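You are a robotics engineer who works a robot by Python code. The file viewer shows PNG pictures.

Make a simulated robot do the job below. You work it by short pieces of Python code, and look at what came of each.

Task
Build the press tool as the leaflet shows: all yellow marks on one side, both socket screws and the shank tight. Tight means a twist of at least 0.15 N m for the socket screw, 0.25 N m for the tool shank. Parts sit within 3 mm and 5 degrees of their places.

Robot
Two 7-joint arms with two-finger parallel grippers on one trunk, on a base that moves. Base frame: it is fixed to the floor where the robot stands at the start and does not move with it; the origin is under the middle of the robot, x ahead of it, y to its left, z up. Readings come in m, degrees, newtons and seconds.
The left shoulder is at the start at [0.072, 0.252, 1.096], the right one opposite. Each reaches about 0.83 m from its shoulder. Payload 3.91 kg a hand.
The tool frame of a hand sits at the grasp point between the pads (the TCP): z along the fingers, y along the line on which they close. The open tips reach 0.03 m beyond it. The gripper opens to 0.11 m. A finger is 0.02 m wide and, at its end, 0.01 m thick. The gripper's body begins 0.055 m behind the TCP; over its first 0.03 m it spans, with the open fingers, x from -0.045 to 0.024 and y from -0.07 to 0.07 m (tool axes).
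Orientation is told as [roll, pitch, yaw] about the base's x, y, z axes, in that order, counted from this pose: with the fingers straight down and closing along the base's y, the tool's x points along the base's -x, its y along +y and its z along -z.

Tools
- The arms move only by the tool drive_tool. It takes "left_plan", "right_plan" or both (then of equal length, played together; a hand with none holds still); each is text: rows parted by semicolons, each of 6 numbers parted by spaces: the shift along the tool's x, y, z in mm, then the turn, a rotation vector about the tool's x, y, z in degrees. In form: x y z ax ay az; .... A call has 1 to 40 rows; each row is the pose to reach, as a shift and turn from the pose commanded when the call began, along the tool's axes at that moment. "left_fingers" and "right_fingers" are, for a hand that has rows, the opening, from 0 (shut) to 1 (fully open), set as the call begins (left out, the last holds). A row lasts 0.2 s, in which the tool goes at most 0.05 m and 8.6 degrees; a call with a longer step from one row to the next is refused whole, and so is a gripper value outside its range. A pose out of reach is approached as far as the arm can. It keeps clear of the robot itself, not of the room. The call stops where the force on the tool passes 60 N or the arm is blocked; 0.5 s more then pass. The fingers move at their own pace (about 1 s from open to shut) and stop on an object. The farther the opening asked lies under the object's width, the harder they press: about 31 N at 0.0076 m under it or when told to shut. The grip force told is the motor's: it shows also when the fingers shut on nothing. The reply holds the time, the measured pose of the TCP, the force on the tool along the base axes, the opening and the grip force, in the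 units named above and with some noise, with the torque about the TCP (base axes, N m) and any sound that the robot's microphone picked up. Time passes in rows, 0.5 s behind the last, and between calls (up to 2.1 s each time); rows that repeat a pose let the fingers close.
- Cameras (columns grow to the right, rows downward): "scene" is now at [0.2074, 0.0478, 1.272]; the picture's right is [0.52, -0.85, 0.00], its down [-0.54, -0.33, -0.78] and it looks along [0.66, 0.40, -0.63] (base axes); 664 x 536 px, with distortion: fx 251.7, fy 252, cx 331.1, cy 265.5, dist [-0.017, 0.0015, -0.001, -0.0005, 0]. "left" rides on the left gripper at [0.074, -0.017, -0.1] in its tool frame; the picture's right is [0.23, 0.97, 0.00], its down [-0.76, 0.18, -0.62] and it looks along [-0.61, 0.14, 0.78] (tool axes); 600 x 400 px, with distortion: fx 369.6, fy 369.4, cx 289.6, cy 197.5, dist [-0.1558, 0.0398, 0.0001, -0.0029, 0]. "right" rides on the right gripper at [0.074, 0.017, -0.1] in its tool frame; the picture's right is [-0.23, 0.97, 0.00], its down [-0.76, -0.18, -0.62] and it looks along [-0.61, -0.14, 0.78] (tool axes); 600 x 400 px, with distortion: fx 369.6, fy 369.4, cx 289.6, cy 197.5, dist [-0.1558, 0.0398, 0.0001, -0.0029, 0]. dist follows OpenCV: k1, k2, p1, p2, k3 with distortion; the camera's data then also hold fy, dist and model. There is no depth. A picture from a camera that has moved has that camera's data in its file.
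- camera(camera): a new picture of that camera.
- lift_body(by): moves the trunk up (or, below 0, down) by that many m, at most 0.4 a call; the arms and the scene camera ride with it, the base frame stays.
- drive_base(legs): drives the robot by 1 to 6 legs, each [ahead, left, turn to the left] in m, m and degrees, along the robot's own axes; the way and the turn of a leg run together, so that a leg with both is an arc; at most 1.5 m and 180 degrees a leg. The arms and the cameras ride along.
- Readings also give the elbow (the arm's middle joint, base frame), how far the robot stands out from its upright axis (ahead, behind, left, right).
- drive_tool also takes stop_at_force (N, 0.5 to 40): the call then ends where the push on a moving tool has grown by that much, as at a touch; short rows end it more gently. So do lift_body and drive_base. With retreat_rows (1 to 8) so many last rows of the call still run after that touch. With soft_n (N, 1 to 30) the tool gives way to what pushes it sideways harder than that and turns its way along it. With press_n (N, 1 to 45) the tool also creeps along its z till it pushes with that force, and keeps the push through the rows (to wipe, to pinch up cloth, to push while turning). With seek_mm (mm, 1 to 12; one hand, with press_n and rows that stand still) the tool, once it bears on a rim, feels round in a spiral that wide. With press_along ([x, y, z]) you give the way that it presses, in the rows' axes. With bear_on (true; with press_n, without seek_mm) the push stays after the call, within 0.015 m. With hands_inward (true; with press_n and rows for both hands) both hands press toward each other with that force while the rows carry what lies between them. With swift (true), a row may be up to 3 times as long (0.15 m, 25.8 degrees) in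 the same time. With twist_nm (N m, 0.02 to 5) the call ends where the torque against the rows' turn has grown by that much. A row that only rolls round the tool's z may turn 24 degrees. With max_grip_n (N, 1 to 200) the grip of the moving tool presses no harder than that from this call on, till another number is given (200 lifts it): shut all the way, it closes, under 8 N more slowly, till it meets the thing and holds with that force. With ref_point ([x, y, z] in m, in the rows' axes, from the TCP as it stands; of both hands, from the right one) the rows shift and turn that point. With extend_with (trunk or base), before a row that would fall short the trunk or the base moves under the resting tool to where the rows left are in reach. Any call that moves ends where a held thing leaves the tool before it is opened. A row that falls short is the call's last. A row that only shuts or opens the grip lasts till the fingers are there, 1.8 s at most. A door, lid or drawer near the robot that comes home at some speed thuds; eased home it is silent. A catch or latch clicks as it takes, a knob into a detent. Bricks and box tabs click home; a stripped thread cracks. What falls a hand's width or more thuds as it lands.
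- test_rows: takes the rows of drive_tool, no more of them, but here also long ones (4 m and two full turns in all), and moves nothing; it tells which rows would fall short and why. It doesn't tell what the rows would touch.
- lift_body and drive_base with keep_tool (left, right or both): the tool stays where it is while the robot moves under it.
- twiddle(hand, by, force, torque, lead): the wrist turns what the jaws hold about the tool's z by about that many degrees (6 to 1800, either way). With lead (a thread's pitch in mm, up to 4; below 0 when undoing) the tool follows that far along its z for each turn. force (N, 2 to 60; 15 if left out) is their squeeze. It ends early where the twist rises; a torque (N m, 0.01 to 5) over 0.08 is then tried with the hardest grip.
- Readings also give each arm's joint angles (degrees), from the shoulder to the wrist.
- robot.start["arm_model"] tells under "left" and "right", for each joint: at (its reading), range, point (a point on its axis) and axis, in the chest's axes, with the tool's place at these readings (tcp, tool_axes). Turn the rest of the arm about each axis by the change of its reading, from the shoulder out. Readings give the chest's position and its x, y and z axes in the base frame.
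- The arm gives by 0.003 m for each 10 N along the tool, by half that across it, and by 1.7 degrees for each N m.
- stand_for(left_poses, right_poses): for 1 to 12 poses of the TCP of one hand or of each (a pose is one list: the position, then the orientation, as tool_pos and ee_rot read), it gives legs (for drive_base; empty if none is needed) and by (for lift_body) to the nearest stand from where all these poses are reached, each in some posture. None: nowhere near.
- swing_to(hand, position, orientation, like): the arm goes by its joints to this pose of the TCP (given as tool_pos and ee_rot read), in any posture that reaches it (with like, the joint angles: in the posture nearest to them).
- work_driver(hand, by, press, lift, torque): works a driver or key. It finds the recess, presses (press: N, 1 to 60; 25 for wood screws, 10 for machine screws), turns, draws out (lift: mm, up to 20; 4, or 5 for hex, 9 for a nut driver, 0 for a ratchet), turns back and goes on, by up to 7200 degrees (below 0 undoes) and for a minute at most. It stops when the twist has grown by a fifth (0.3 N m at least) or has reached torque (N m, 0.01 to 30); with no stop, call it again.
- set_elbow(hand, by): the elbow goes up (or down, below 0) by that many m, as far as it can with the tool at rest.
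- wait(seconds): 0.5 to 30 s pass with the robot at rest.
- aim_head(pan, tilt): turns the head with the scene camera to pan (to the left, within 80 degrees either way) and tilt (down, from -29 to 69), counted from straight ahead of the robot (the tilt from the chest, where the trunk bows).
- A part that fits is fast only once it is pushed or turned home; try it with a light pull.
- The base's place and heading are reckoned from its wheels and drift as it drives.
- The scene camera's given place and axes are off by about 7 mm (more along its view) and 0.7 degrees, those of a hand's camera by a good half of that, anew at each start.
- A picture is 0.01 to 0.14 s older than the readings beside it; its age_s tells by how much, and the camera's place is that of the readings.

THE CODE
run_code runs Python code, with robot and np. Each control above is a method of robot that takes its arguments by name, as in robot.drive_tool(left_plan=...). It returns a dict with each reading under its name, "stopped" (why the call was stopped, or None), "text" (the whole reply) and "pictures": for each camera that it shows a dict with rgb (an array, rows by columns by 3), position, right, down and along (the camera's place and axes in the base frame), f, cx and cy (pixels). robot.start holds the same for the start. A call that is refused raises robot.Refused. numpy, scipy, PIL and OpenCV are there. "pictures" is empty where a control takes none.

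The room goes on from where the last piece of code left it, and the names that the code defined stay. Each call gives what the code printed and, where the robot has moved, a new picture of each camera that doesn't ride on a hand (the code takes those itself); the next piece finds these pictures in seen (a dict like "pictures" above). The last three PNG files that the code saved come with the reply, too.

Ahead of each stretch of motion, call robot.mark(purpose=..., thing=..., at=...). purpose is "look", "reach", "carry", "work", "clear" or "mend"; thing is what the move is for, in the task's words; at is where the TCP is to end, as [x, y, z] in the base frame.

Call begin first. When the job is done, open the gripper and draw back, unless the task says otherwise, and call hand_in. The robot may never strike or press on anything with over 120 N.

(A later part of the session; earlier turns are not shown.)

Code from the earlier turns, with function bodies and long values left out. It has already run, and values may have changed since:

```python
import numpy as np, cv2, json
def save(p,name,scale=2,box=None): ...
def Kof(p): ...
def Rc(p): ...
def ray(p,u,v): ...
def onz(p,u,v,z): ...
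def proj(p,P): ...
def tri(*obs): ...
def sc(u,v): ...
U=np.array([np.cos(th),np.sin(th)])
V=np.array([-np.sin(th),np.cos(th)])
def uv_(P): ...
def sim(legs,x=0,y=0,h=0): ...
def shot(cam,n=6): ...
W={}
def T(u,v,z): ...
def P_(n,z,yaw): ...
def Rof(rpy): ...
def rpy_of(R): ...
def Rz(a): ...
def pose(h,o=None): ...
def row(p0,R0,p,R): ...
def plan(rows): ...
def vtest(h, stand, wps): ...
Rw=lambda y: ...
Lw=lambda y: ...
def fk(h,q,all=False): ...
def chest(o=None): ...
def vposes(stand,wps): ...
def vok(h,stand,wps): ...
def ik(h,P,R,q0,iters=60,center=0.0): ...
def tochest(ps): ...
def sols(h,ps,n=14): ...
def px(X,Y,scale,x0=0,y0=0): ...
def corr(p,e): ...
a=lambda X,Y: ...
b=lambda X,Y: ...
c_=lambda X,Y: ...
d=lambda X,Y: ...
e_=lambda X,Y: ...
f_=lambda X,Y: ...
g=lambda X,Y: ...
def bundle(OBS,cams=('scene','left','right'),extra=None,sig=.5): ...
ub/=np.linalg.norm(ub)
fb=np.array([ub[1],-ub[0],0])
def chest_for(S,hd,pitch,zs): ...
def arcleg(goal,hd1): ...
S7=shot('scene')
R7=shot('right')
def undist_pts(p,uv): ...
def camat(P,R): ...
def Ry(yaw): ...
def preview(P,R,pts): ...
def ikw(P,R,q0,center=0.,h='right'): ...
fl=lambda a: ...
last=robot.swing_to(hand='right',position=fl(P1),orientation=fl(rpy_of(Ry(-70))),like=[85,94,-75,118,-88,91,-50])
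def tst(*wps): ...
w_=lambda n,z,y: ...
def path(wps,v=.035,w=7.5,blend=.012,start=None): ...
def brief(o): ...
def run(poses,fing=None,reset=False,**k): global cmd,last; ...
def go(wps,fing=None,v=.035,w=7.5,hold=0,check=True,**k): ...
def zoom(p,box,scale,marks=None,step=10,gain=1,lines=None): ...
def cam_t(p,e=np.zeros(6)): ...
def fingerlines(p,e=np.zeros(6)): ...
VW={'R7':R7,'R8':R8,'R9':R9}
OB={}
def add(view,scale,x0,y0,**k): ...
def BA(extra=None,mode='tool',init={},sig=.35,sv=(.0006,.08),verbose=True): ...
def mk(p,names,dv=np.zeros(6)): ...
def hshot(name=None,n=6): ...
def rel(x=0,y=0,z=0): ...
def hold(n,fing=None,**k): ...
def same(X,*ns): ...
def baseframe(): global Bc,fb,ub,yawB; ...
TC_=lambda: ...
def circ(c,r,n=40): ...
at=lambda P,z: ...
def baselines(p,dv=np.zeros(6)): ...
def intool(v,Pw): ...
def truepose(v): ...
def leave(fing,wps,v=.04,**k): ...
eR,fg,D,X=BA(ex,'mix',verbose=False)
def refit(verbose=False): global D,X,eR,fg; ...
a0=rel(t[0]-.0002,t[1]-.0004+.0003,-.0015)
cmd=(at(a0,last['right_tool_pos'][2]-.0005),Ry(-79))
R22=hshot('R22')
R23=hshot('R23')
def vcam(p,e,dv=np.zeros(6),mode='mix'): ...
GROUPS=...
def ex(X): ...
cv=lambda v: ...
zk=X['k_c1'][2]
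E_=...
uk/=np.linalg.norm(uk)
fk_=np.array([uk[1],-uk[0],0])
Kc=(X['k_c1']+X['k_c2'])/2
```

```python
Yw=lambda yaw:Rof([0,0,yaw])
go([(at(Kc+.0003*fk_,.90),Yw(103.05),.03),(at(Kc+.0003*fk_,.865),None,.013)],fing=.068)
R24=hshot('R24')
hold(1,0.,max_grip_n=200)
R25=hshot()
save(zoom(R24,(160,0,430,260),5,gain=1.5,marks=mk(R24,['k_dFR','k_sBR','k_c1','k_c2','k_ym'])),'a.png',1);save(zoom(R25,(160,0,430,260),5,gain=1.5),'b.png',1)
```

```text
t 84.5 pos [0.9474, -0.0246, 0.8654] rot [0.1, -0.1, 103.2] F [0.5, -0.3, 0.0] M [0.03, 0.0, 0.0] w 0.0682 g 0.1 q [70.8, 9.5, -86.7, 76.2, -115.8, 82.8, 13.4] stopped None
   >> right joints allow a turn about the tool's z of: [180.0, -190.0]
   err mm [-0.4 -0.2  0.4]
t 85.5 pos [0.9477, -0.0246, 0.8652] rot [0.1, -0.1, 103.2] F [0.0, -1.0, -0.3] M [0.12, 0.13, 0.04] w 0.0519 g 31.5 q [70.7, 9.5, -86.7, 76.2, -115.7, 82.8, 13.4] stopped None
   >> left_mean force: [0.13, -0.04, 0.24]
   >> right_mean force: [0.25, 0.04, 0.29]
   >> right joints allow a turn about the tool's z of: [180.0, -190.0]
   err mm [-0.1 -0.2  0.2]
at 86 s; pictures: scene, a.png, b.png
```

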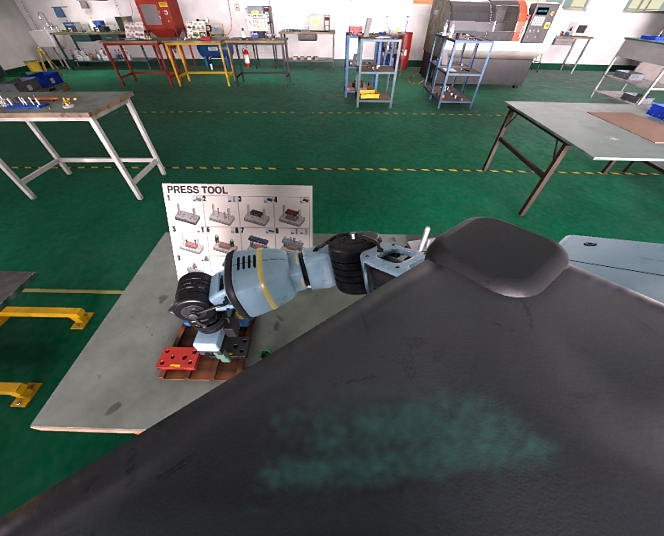

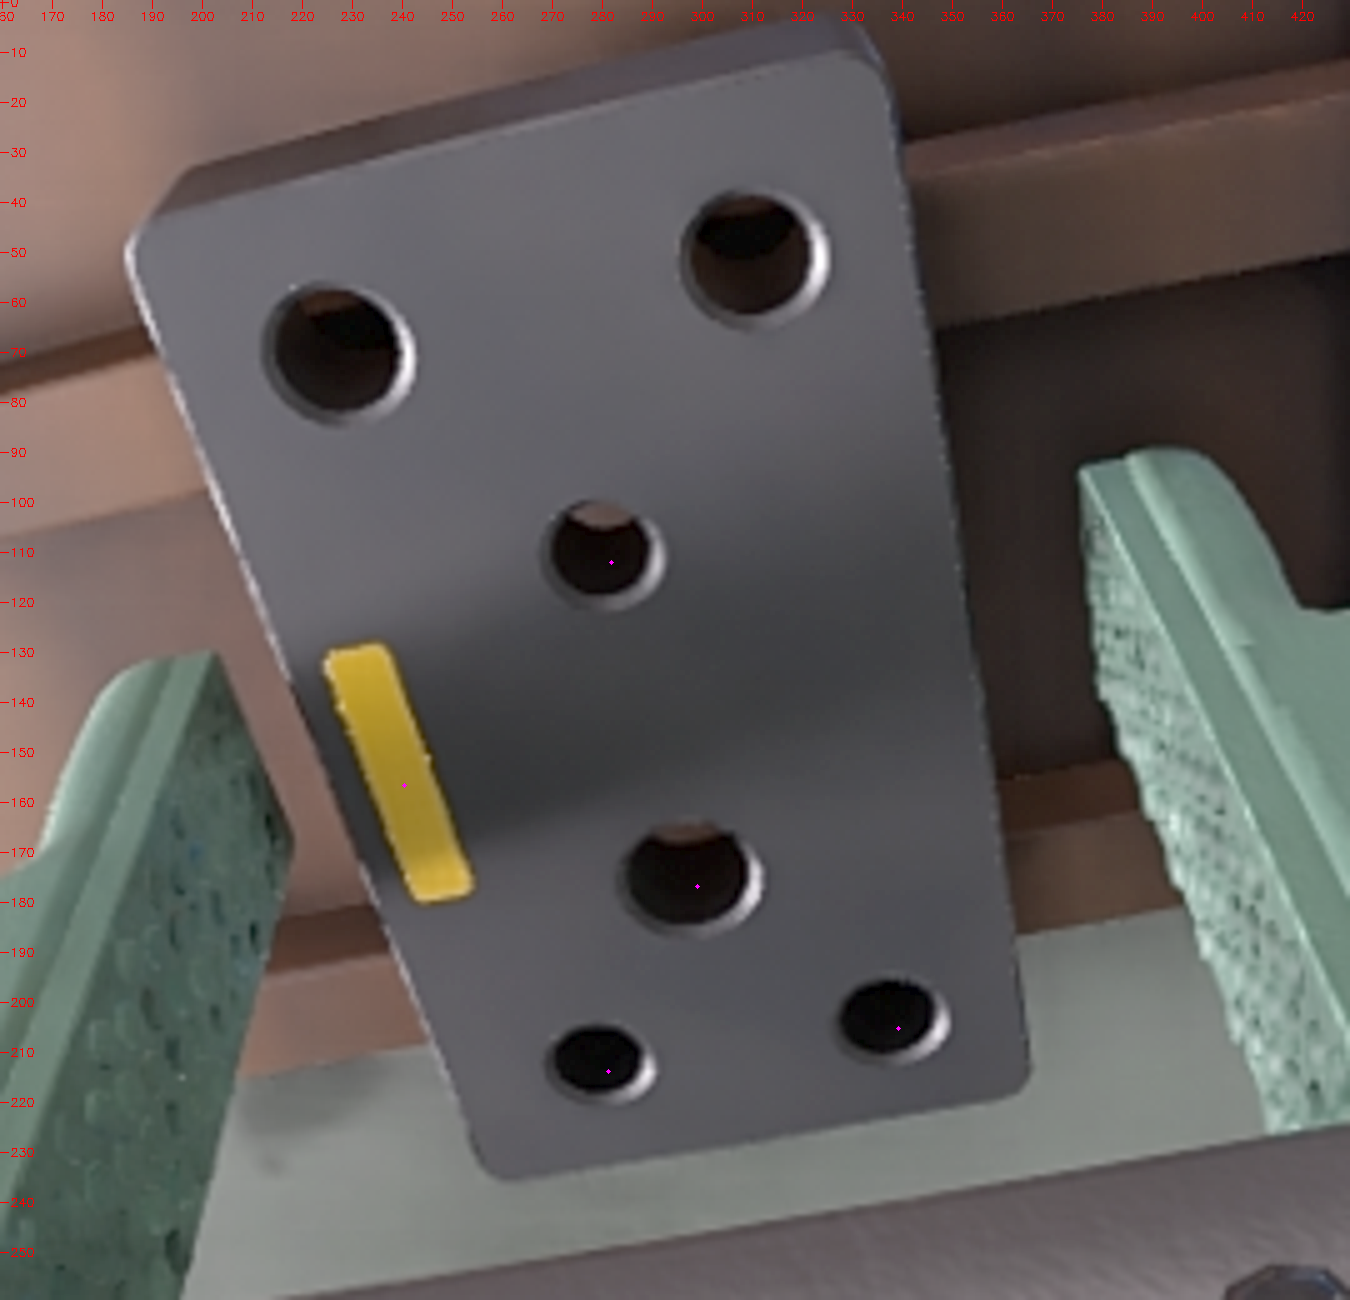

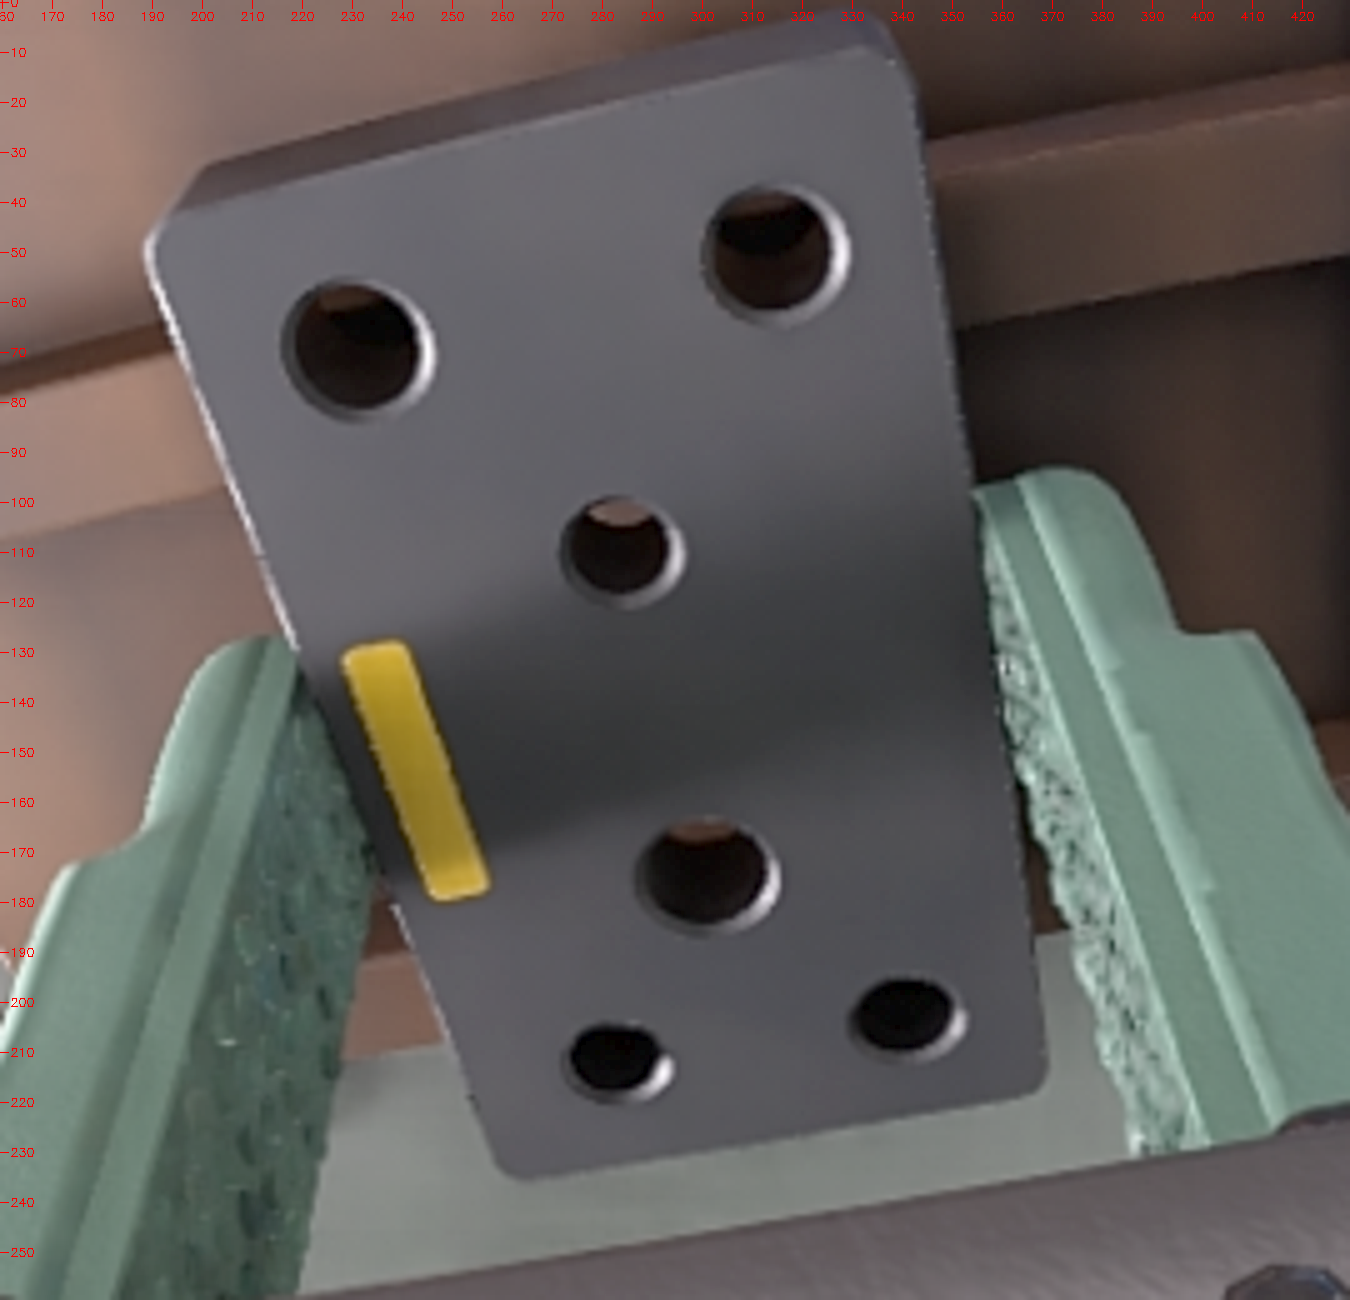

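```python
add('R24',5,160,0,k_sFL=(339,354),k_dBL=(754,258),k_c1=(603,555),k_c2=(691,879),k_dFR=(601,1064),k_sBR=(893,1021))
refit();baseframe()
def trueframe():
    global Cc,uc,fc,yawC
    yawC=yawB-.55;uc=Rz(yawC)@[1,0,0];fc=np.array([uc[1],-uc[0],0]);Cc=Bc+.00075*fb
trueframe()
zt=intool('R24',X['k_c1'])[2];print('plate top in tool',zt)
HK={n:onz(TC_(),*px(*a,5,160,0),zt) for n,a in dict(sFL=(358,350),dBL=(775,255),c1=(622,552),c2=(708,878),dFR=(617,1063),sBR=(908,1019)).items()}
print({n:(v*1000).round(1) for n,v in HK.items()})
robot.mark(purpose="carry",thing="black die plate",at=fl(at(Cc,.876)))
go([(at(cmd[0],.89),None,.018),(T(.15,-.21,.96),None,.03),(T(.11,-.1,.995),Ry(-88)),(T(.03,.1,1.0),Ry(-84)),(at(Cc+.10*fc,.995),Yw(yawC))],v=.04)
R26=hshot('R26');save(R26,'r.png')
save(zoom(R26,(340,0,600,220),5,lines=baselines(R26)),'a.png',1)
```

```text
cost 62.1 dof 133 e [-0.0017  0.0023  0.0008 -0.0097  0.0046 -0.0014] sd [0.0002 0.0018 0.0023 0.0015 0.0013 0.001 ] fing [0.0095 0.0009 0.0321] [0.0001 0.0001 0.0029]
Bc [0.4474 0.4978 0.8402] yaw 115.19117543897323 {'sFL': array([-33.7,  14.6,  -0. ]), 'sBR': array([ 34.2, -12.9,   0. ]), 'dFR': array([33. , 12.9,  0. ]), 'dBL': array([-33.4, -14.6,  -0. ]), 'pil1': array([-67.7,   0.1, 101.4]), 'pil2': array([ 67.7,   1.4, 101.4]), 'ym': array([ 0.1, 47.7, -0.1])}
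plate top in tool 0.022607775225780065
{'sFL': array([ 33.7, -13.8,  22.6]), 'dBL': array([33.6, 15.2, 22.6]), 'c1': array([14.7,  0.2, 22.6]), 'c2': array([-15.3,   0.2,  22.6]), 'dFR': array([-33.2, -11.8,  22.6]), 'sBR': array([-34.1,  14.2,  22.6])}
t 90.4 pos [0.5378, 0.5423, 0.9953] rot [-0.1, -0.3, 114.8] F [-0.5, 0.1, -4.0] M [0.02, 0.0, -0.03] w 0.0519 g 31.1 q [63.8, 95.7, -72.9, 81.9, -84.6, 74.2, -79.9] stopped None
   >> right joints allow a turn about the tool's z of: [250.0, -90.0]
   err mm [-1.2  2.5  0.3]
at 90 s; pictures: scene, r.png, a.png
```

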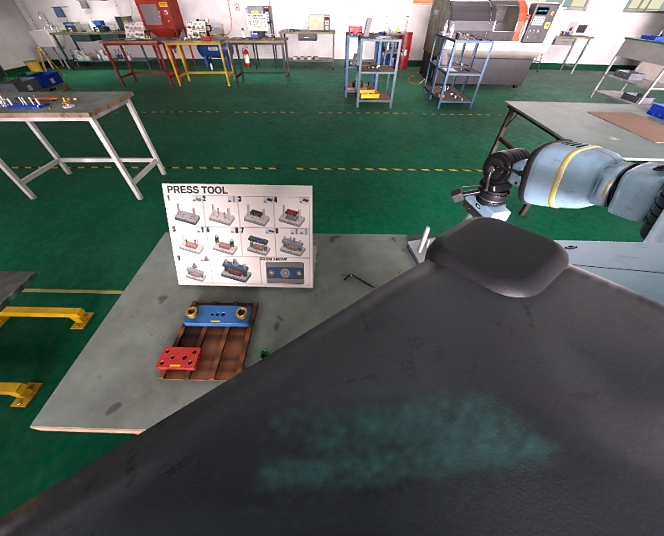

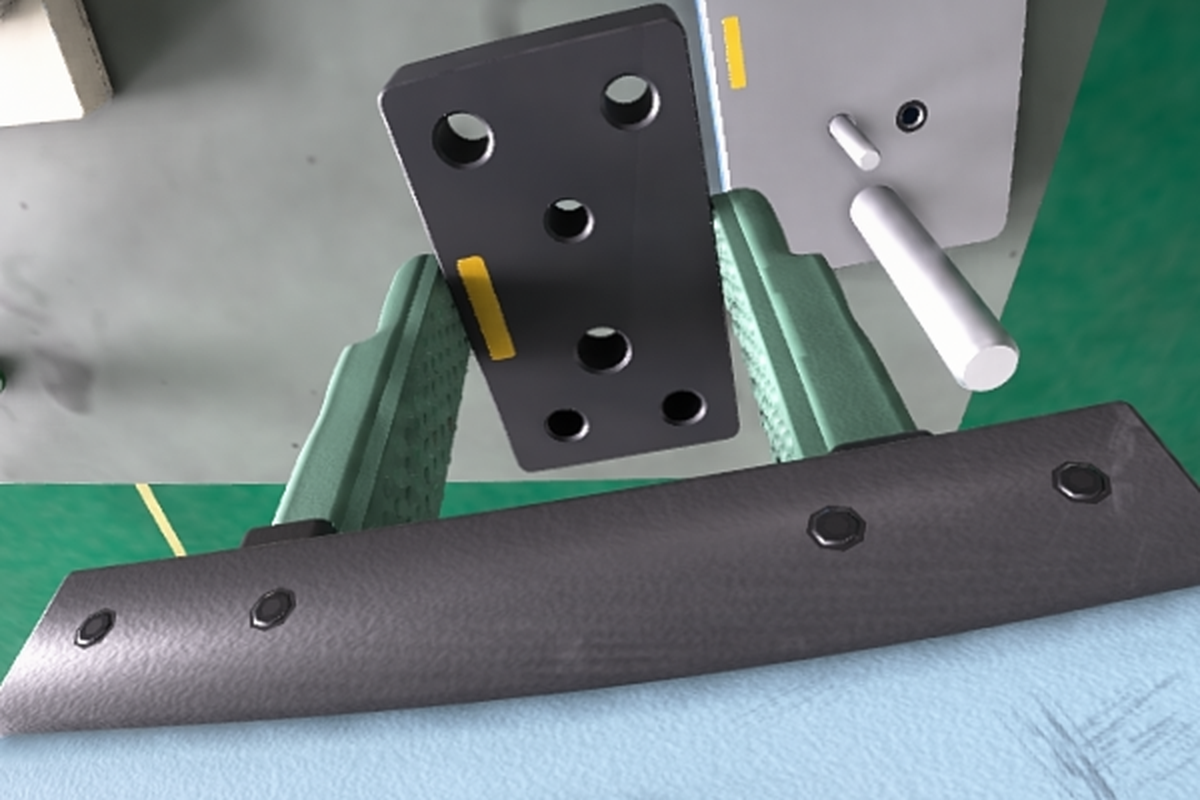

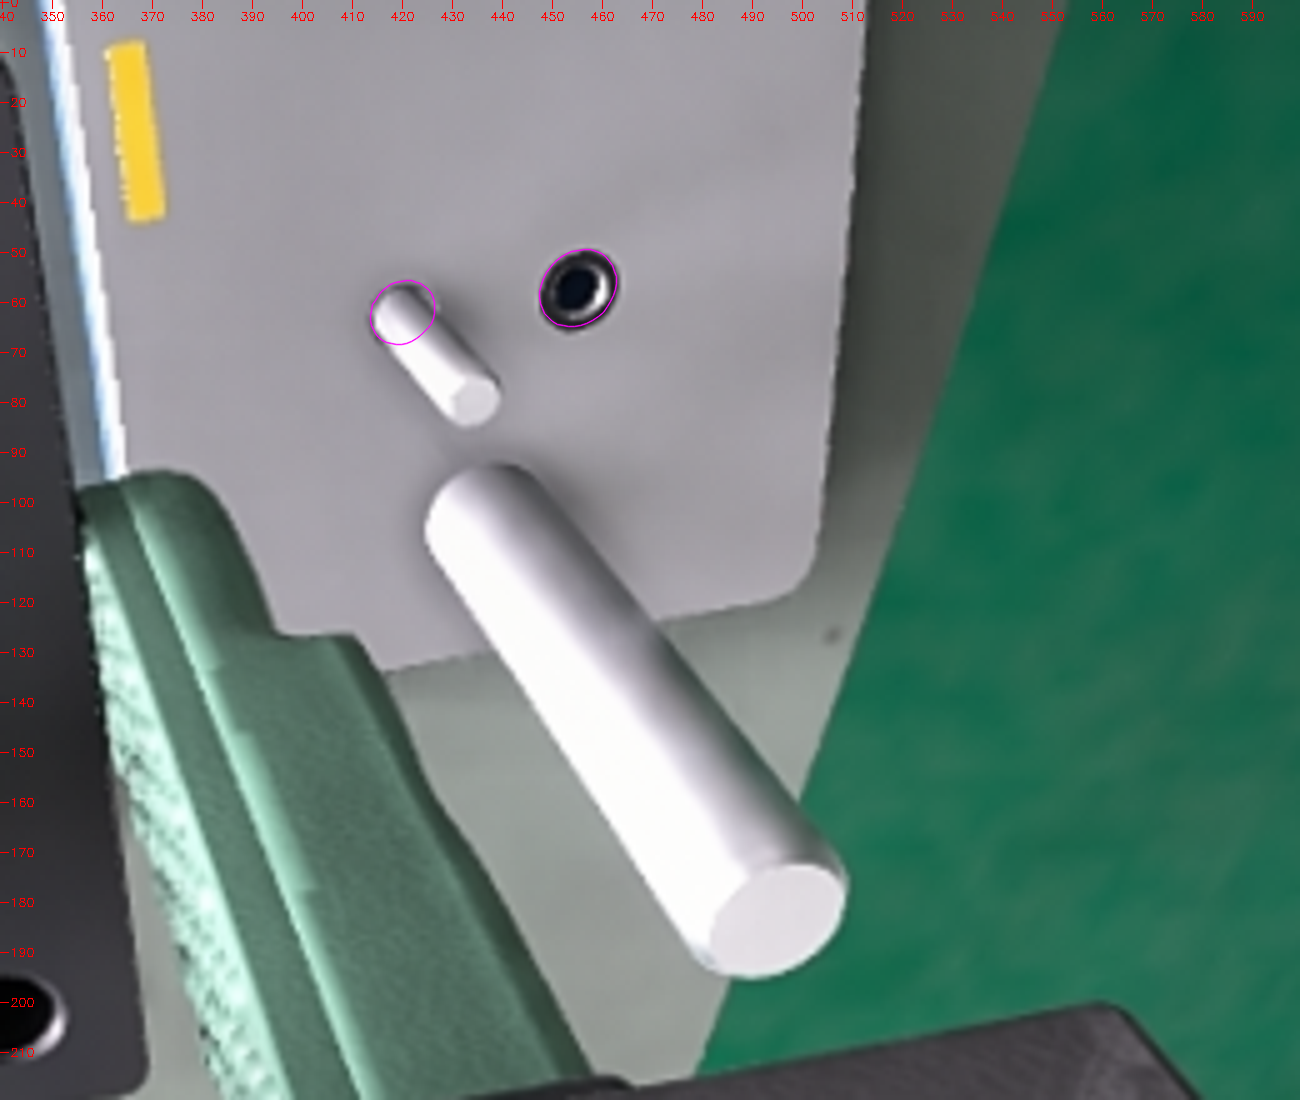

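```python
add('R26',5,340,0,sBR=(579,290),ym=(135,134),d2top=(473,404),pil2=(776,919))
go([(at(Cc+.045*fc-.004*uc,.935),None,.03)])
R27=hshot('R27');save(R27,'r.png')
save(zoom(R27,(340,0,600,220),5,lines=baselines(R27)),'a.png',1)
```

```text
t 91.7 pos [0.4892, 0.5137, 0.9368] rot [0.1, -0.2, 114.7] F [0.9, -0.6, -5.1] M [0.02, 0.0, -0.02] w 0.0519 g 30.9 q [62.3, 81.3, -72.8, 62.6, -86.4, 71.9, -85.8] stopped None
   >> right joints allow a turn about the tool's z of: [250.0, -80.0]
   err mm [-1.5  0.4  1.8]
at 92 s; pictures: scene, r.png, a.png
```

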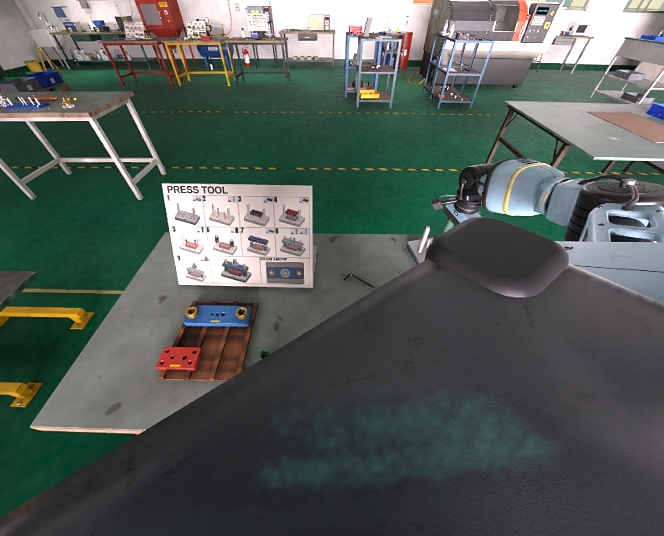

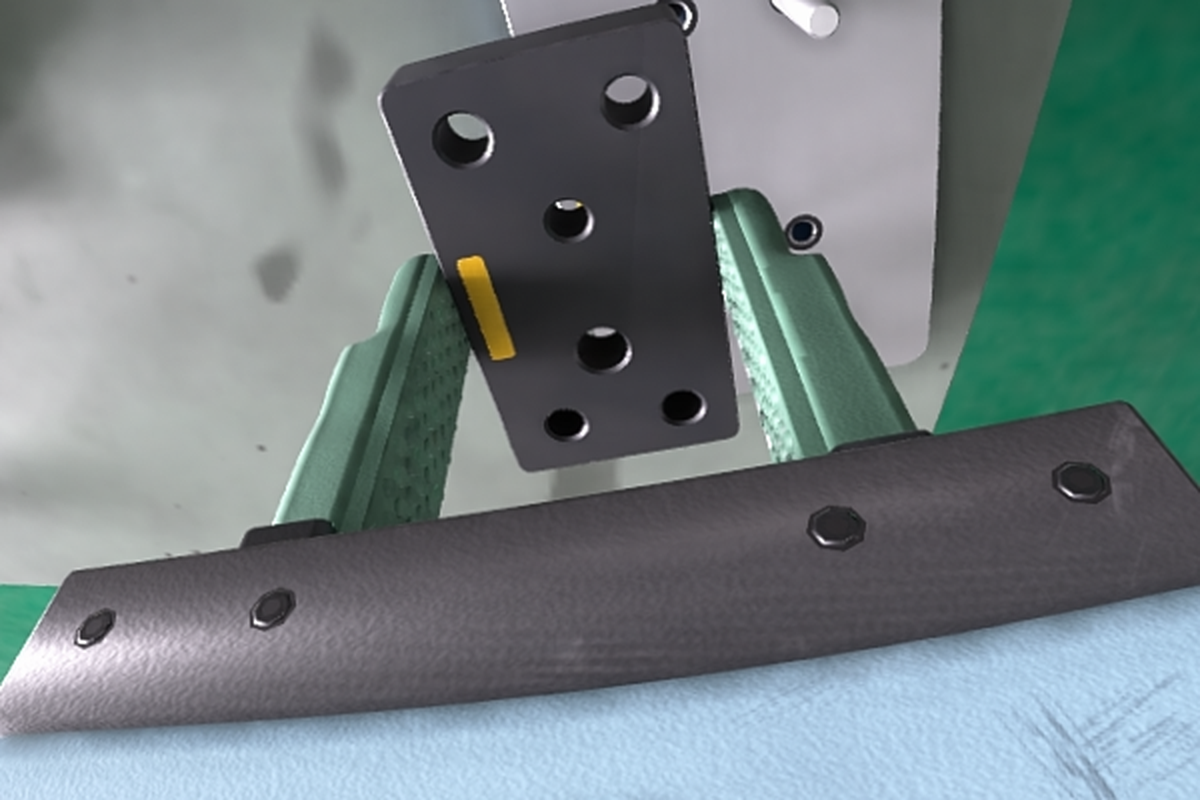

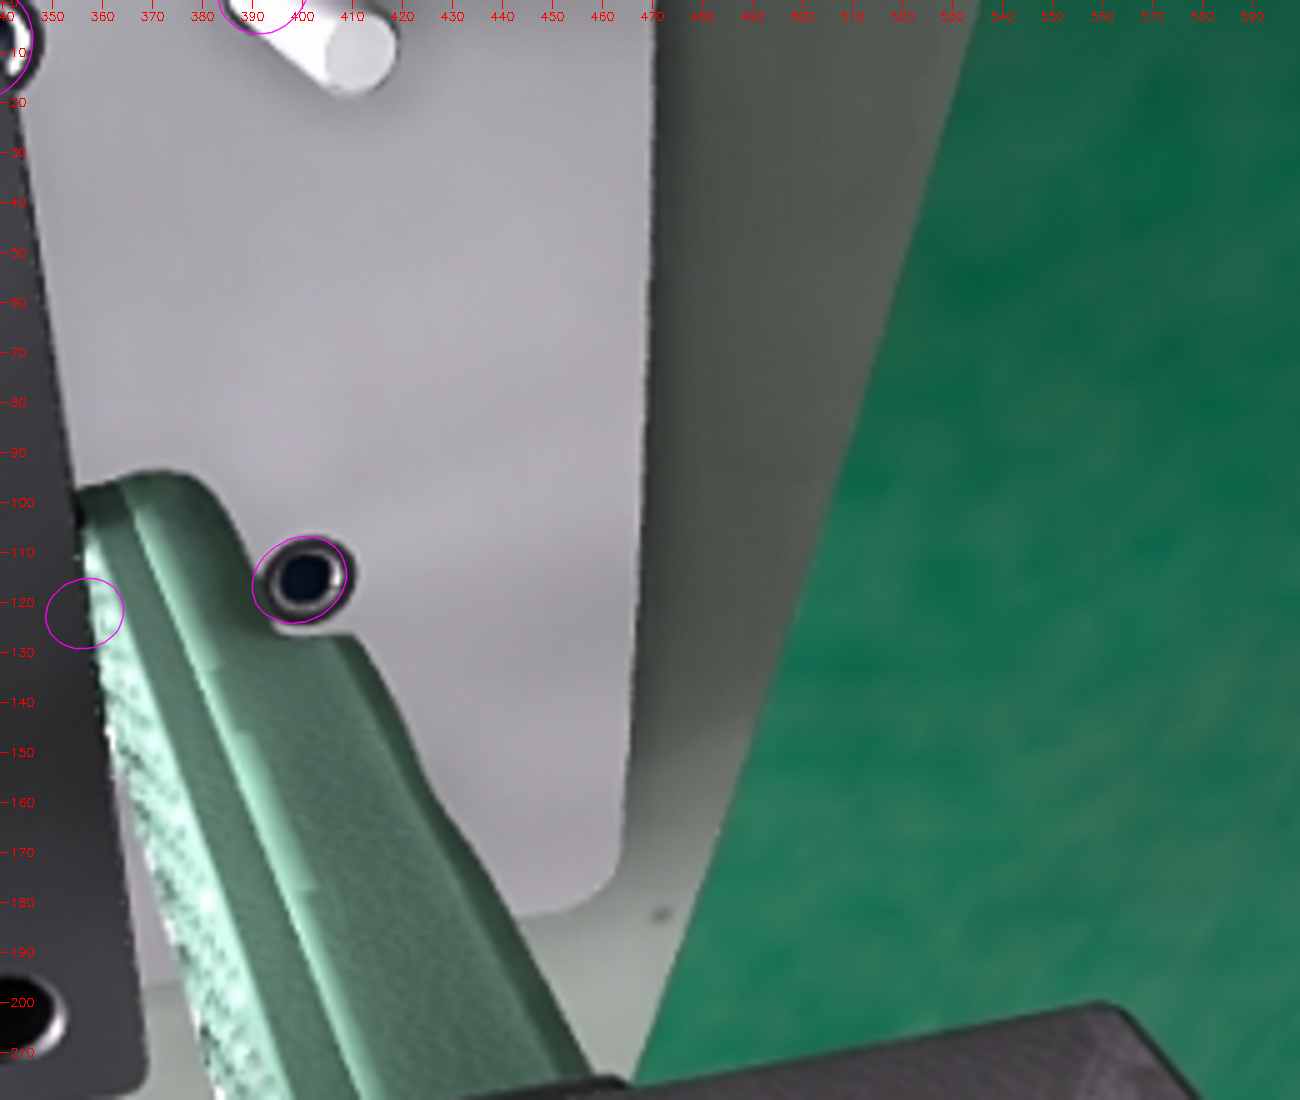

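```python
add('R27',5,340,0,sBR=(306,579),d1top=(359,55),k7=(660,915))
add('R26',5,340,0,k7=(832,635));add('R22',6,300,20,k7=(954,998));add('R12',6,230,10,k7=(1022,1170));add('R27',2,0,0,k4=(261,448))
GROUPS[2]=GROUPS[2]+('k7',)
refit();baseframe();trueframe()
print(X['d2top'],X['dFR']);print([onz(cv('R27'),*OB['d1top']['R27'],z) for z in(.871,.873,.875)],X['dBL'])
def aim2(h1,h2,w1,w2):
    # tool pose that puts tool points h1,h2 over world points w1,w2
    a=Yw(0)@(h2-h1);b=w2-w1;yaw=np.degrees(np.arctan2(b[1],b[0])-np.arctan2(a[1],a[0]));yaw=(yaw+180)%360-180
    print('spans',np.linalg.norm(a[:2]),np.linalg.norm(b[:2]))
    return (w1+w2)/2-Yw(yaw)@((h1+h2)/2),yaw
Pk,yk=aim2(HK['dBL'],HK['dFR'],X['dBL'],X['dFR']);print(Pk,yk,Cc,yawC)
go([(at(Pk,.925),Yw(yk),.02),(at(Pk,.915),None,.005)])
R28=hshot('R28');save(zoom(R28,(150,0,450,260),5,lines=baselines(R28)),'a.png',1)
```

```text
cost 70.5 dof 150 e [-0.0017  0.0023  0.0008 -0.0095  0.0045 -0.0016] sd [0.0002 0.0018 0.0023 0.0015 0.0012 0.001 ] fing [0.0095 0.0008 0.0321] [0.0001 0.0001 0.0029]
Bc [0.4473 0.4979 0.8401] yaw 115.1821274536567 {'sFL': array([-33.7,  14.6,  -0. ]), 'sBR': array([ 34.2, -12.9,   0. ]), 'dFR': array([33. , 12.9,  0. ]), 'dBL': array([-33.5, -14.6,  -0. ]), 'pil1': array([-67.8,   0.2, 101.7]), 'pil2': array([ 67.6,   1.3, 101.8]), 'ym': array([ 0.1, 47.8, -0.1])}
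[0.4442 0.5345 0.8702] [0.4449 0.5333 0.8401]
[array([0.4481, 0.4618, 0.871 ]), array([0.4488, 0.4615, 0.873 ]), array([0.4495, 0.4613, 0.875 ])] [0.4483 0.4614 0.84  ]
spans 0.07209505173281922 0.07194418414541096
[0.448  0.4982 0.8627] 114.70404629550228 [0.4479 0.4982 0.8401] 114.63212745365671
t 93.4 pos [0.4478, 0.4976, 0.9132] rot [0.0, -0.2, 114.7] F [-0.5, 0.6, -4.5] M [-0.02, 0.0, -0.02] w 0.0519 g 31.0 q [66.1, 67.9, -71.2, 39.1, -89.0, 74.4, -96.5] stopped None
   >> right joints allow a turn about the tool's z of: [270.0, -70.0]
   err mm [-0.2 -0.6 -1.8]
at 93 s; pictures: scene, a.png
```

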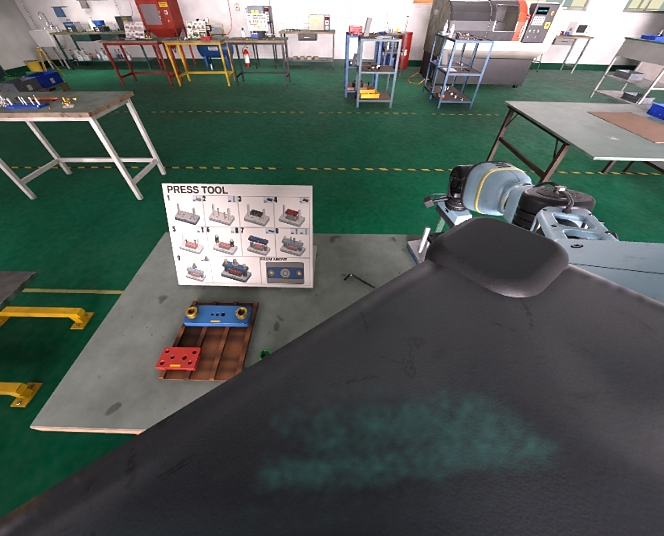

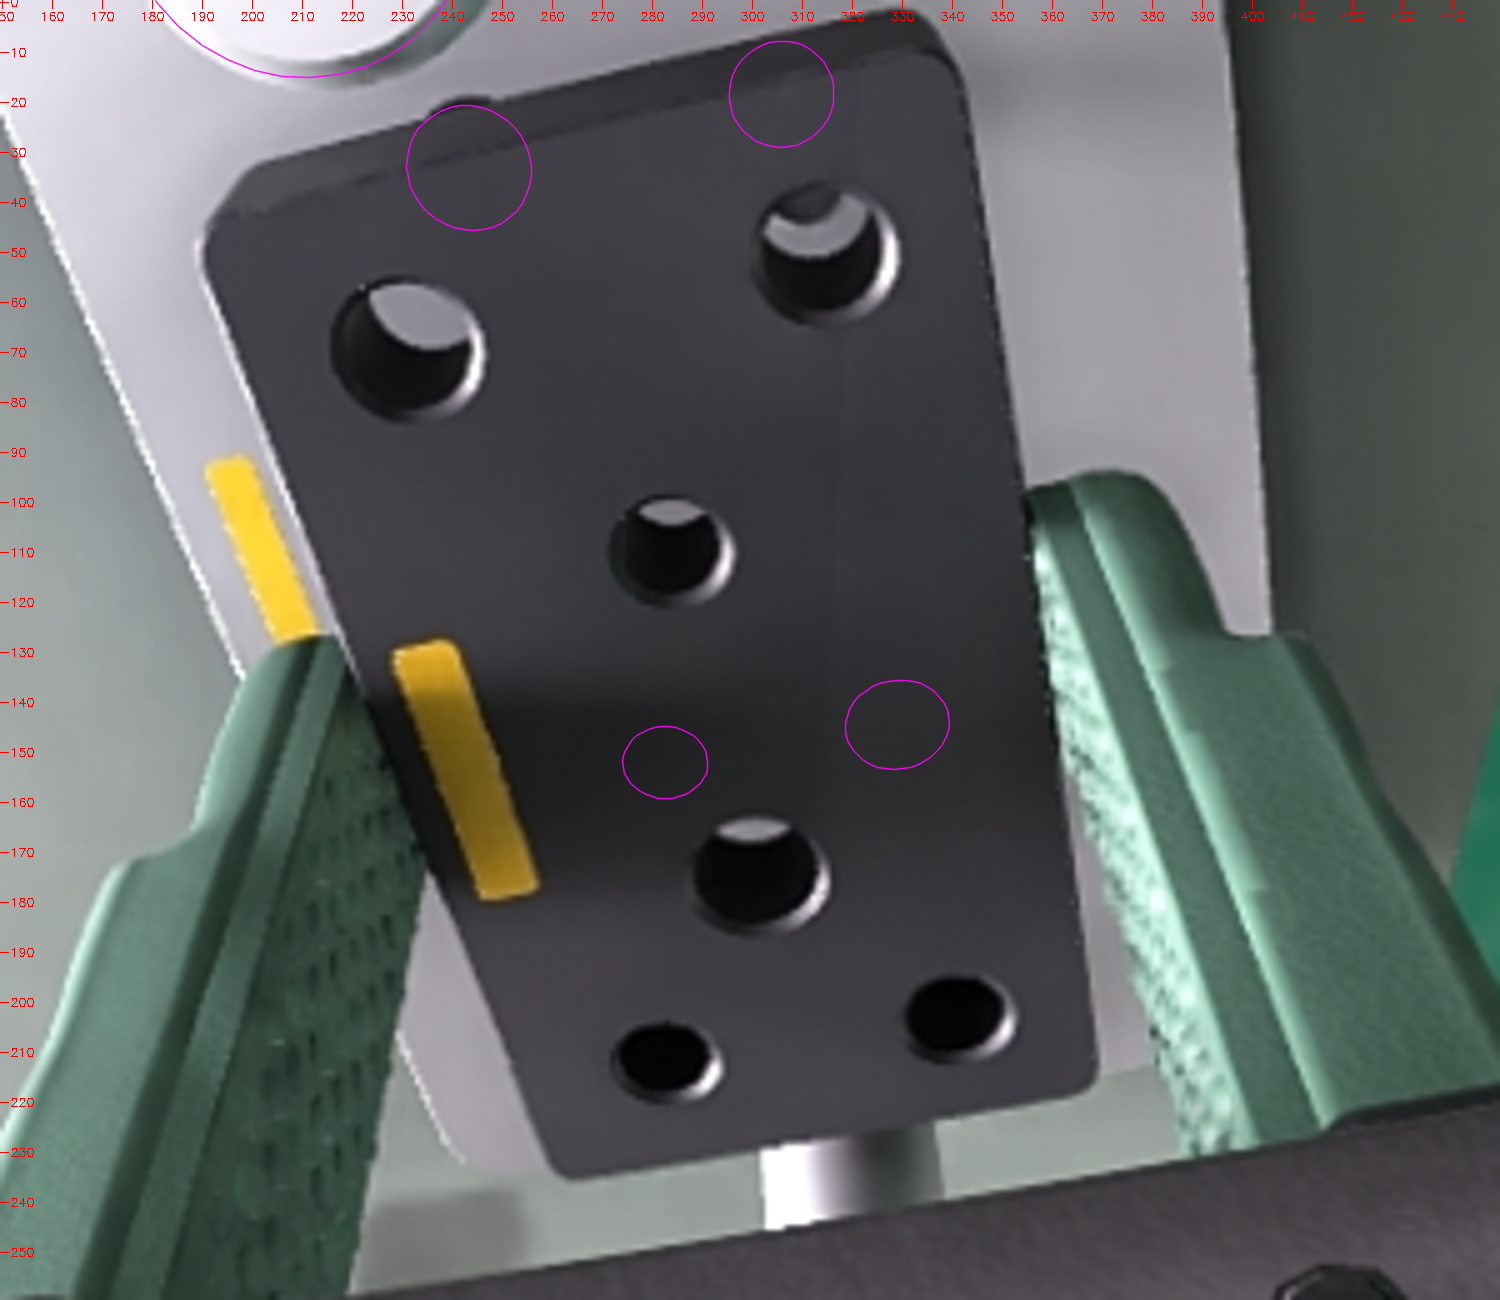

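```python
def down(z,force,v=.003,P=None,R=None):
    global cmd
    P=cmd[0].copy() if P is None else P;R=cmd[1] if R is None else R
    go([(at(P,z),R,v)],stop_at_force=force)
    if last['stopped']: cmd=(at(P,last['right_tool_pos'][2]),R)
down(.870,8,.004)
R29=hshot();save(zoom(R29,(150,0,450,260),4,gain=1.3),'a.png',1)
```

```text
t 96.6 pos [0.4472, 0.4976, 0.8771] rot [0.1, -0.1, 114.7] F [0.1, 0.4, -2.1] M [-0.05, 0.04, -0.01] w 0.0519 g 30.3 q [63.3, 62.5, -70.7, 30.1, -87.5, 71.0, -101.2] stopped stopped in row 13 (right hand): the force on the tool changed by as much as was asked; the commanded pose now lies on the row's line, as far along as the tool got
   >> right joints allow a turn about the tool's z of: [270.0, -70.0]
   >> stopped in row 13 (right hand): the force on the tool changed by as much as was asked; the commanded pose now lies on the row's line, as far along as the tool got
at 97 s; pictures: scene, a.png
```

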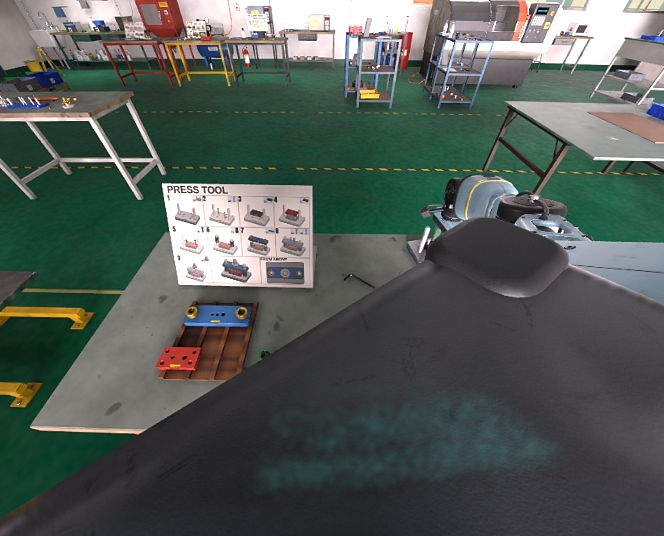

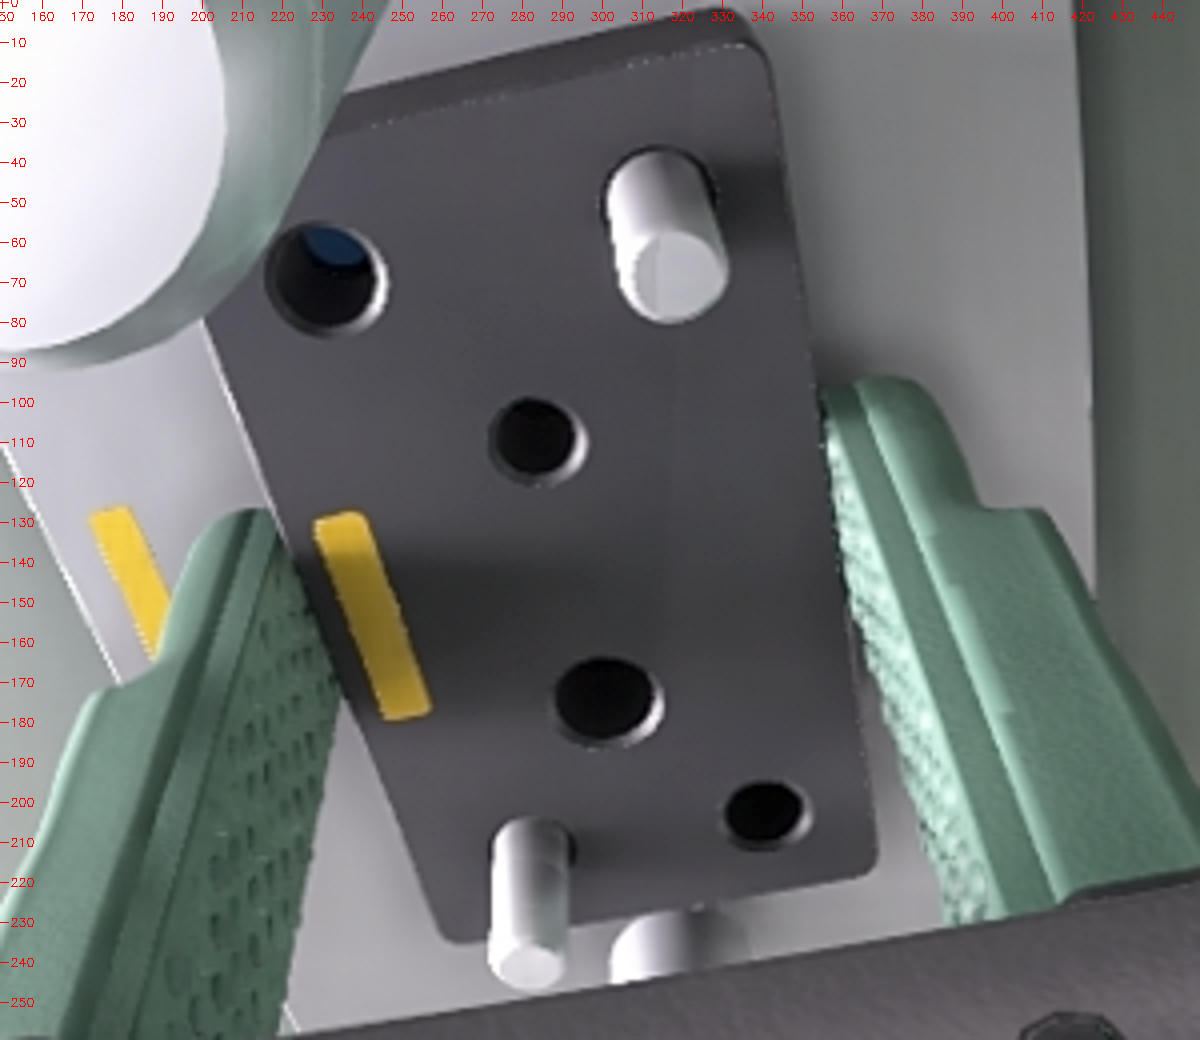

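```python
for n,a,h in(('d1',(671,276),HK['dBL']),('d2',(529,968),HK['dFR'])): print(n,[(round(1000*(zt-z)),((onz(TC_(),*px(*a,4,150,0),z)-h)[:2]*1000).round(1)) for z in(.0026,.0046,.0066)])
add('R7',7,400,0,r_dFR=(1209,167),r_sBR=(1124,273),r_c2=(1224,255),r_c1=(1311,318),r_dBL=(1315,415),r_ym=(1335,206))
Rc0=(onz(cv('R7'),*OB['r_c1']['R7'],.841)+onz(cv('R7'),*OB['r_c2']['R7'],.841))/2;print(Rc0,uv_(Rc0))
robot.mark(purpose="clear",thing="black die plate",at=fl(at(Cc+.06*fc,.995)))
leave(.070,[(at(Pk,.91),None,.02),(at(Cc+.06*fc,.995),None)])
robot.mark(purpose="reach",thing="red stripper plate",at=fl(at(Rc0,.863)))
go([(T(.03,.1,1.0),Ry(-84)),(T(.11,-.1,.99),Ry(-88)),(at(Rc0-.008*V,.935),Yw(103.3))],v=.045)
R30=hshot('R30');save(zoom(R30,(170,0,470,230),5),'a.png',1)
```

```text
d1 [(20, array([ 0.9, -0.3])), (18, array([ 0.2, -0.3])), (16, array([-0.5, -0.3]))]
d2 [(20, array([1.9, 0.2])), (18, array([-0.1, -0.3])), (16, array([-2.1, -0.8]))]
[ 1.0023 -0.1324  0.841 ] [ 0.189 -0.363]
t 98.7 pos [0.5041, 0.5235, 0.9941] rot [0.2, -0.2, 114.7] F [0.4, 0.0, -0.1] M [-0.02, -0.01, 0.0] w 0.0699 g 0.1 q [64.2, 88.4, -69.0, 71.5, -87.0, 77.8, -83.0] stopped None
   >> right joints allow a turn about the tool's z of: [250.0, -80.0]
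   err mm [ 1.6  0.3 -0.9]
Traceback (most recent call last):
  File "code53", line 8, in <module>
    go([(T(.03,.1,1.0),Ry(-84)),(T(.11,-.1,.99),Ry(-88)),(at(Rc0-.008*V,.935),Yw(103.3))],v=.045)
                                                             ~~~^~~~~~~
ValueError: operands could not be broadcast together with shapes (3,) (2,)
at 99 s; pictures: scene
```

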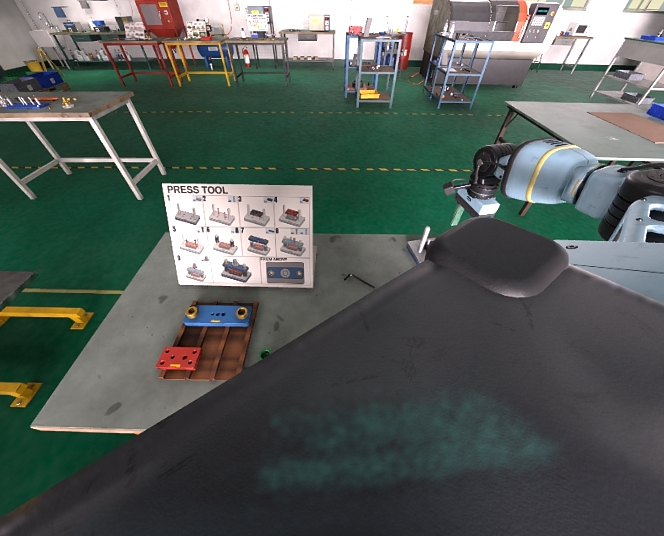

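```python
V3=np.r_[V,0];U3=np.r_[U,0]
go([(T(.03,.1,1.0),Ry(-84)),(T(.11,-.1,.99),Ry(-88)),(at(Rc0-.006*V3,.935),Yw(103.3))],v=.045)
R30=hshot('R30');save(zoom(R30,(190,0,540,230),4),'a.png',1)
```

```text
t 103.2 pos [1.0036, -0.1385, 0.935] rot [-0.2, -0.1, 103.4] F [0.5, 0.8, 0.5] M [-0.04, 0.02, -0.02] w 0.0699 g 0.1 q [78.1, -16.2, -79.4, 41.2, -114.2, 86.2, 1.9] stopped None
   >> right joints allow a turn about the tool's z of: [130.0, -170.0]
   err mm [-0.1 -0.2  0. ]
at 103 s; pictures: scene, a.png
```

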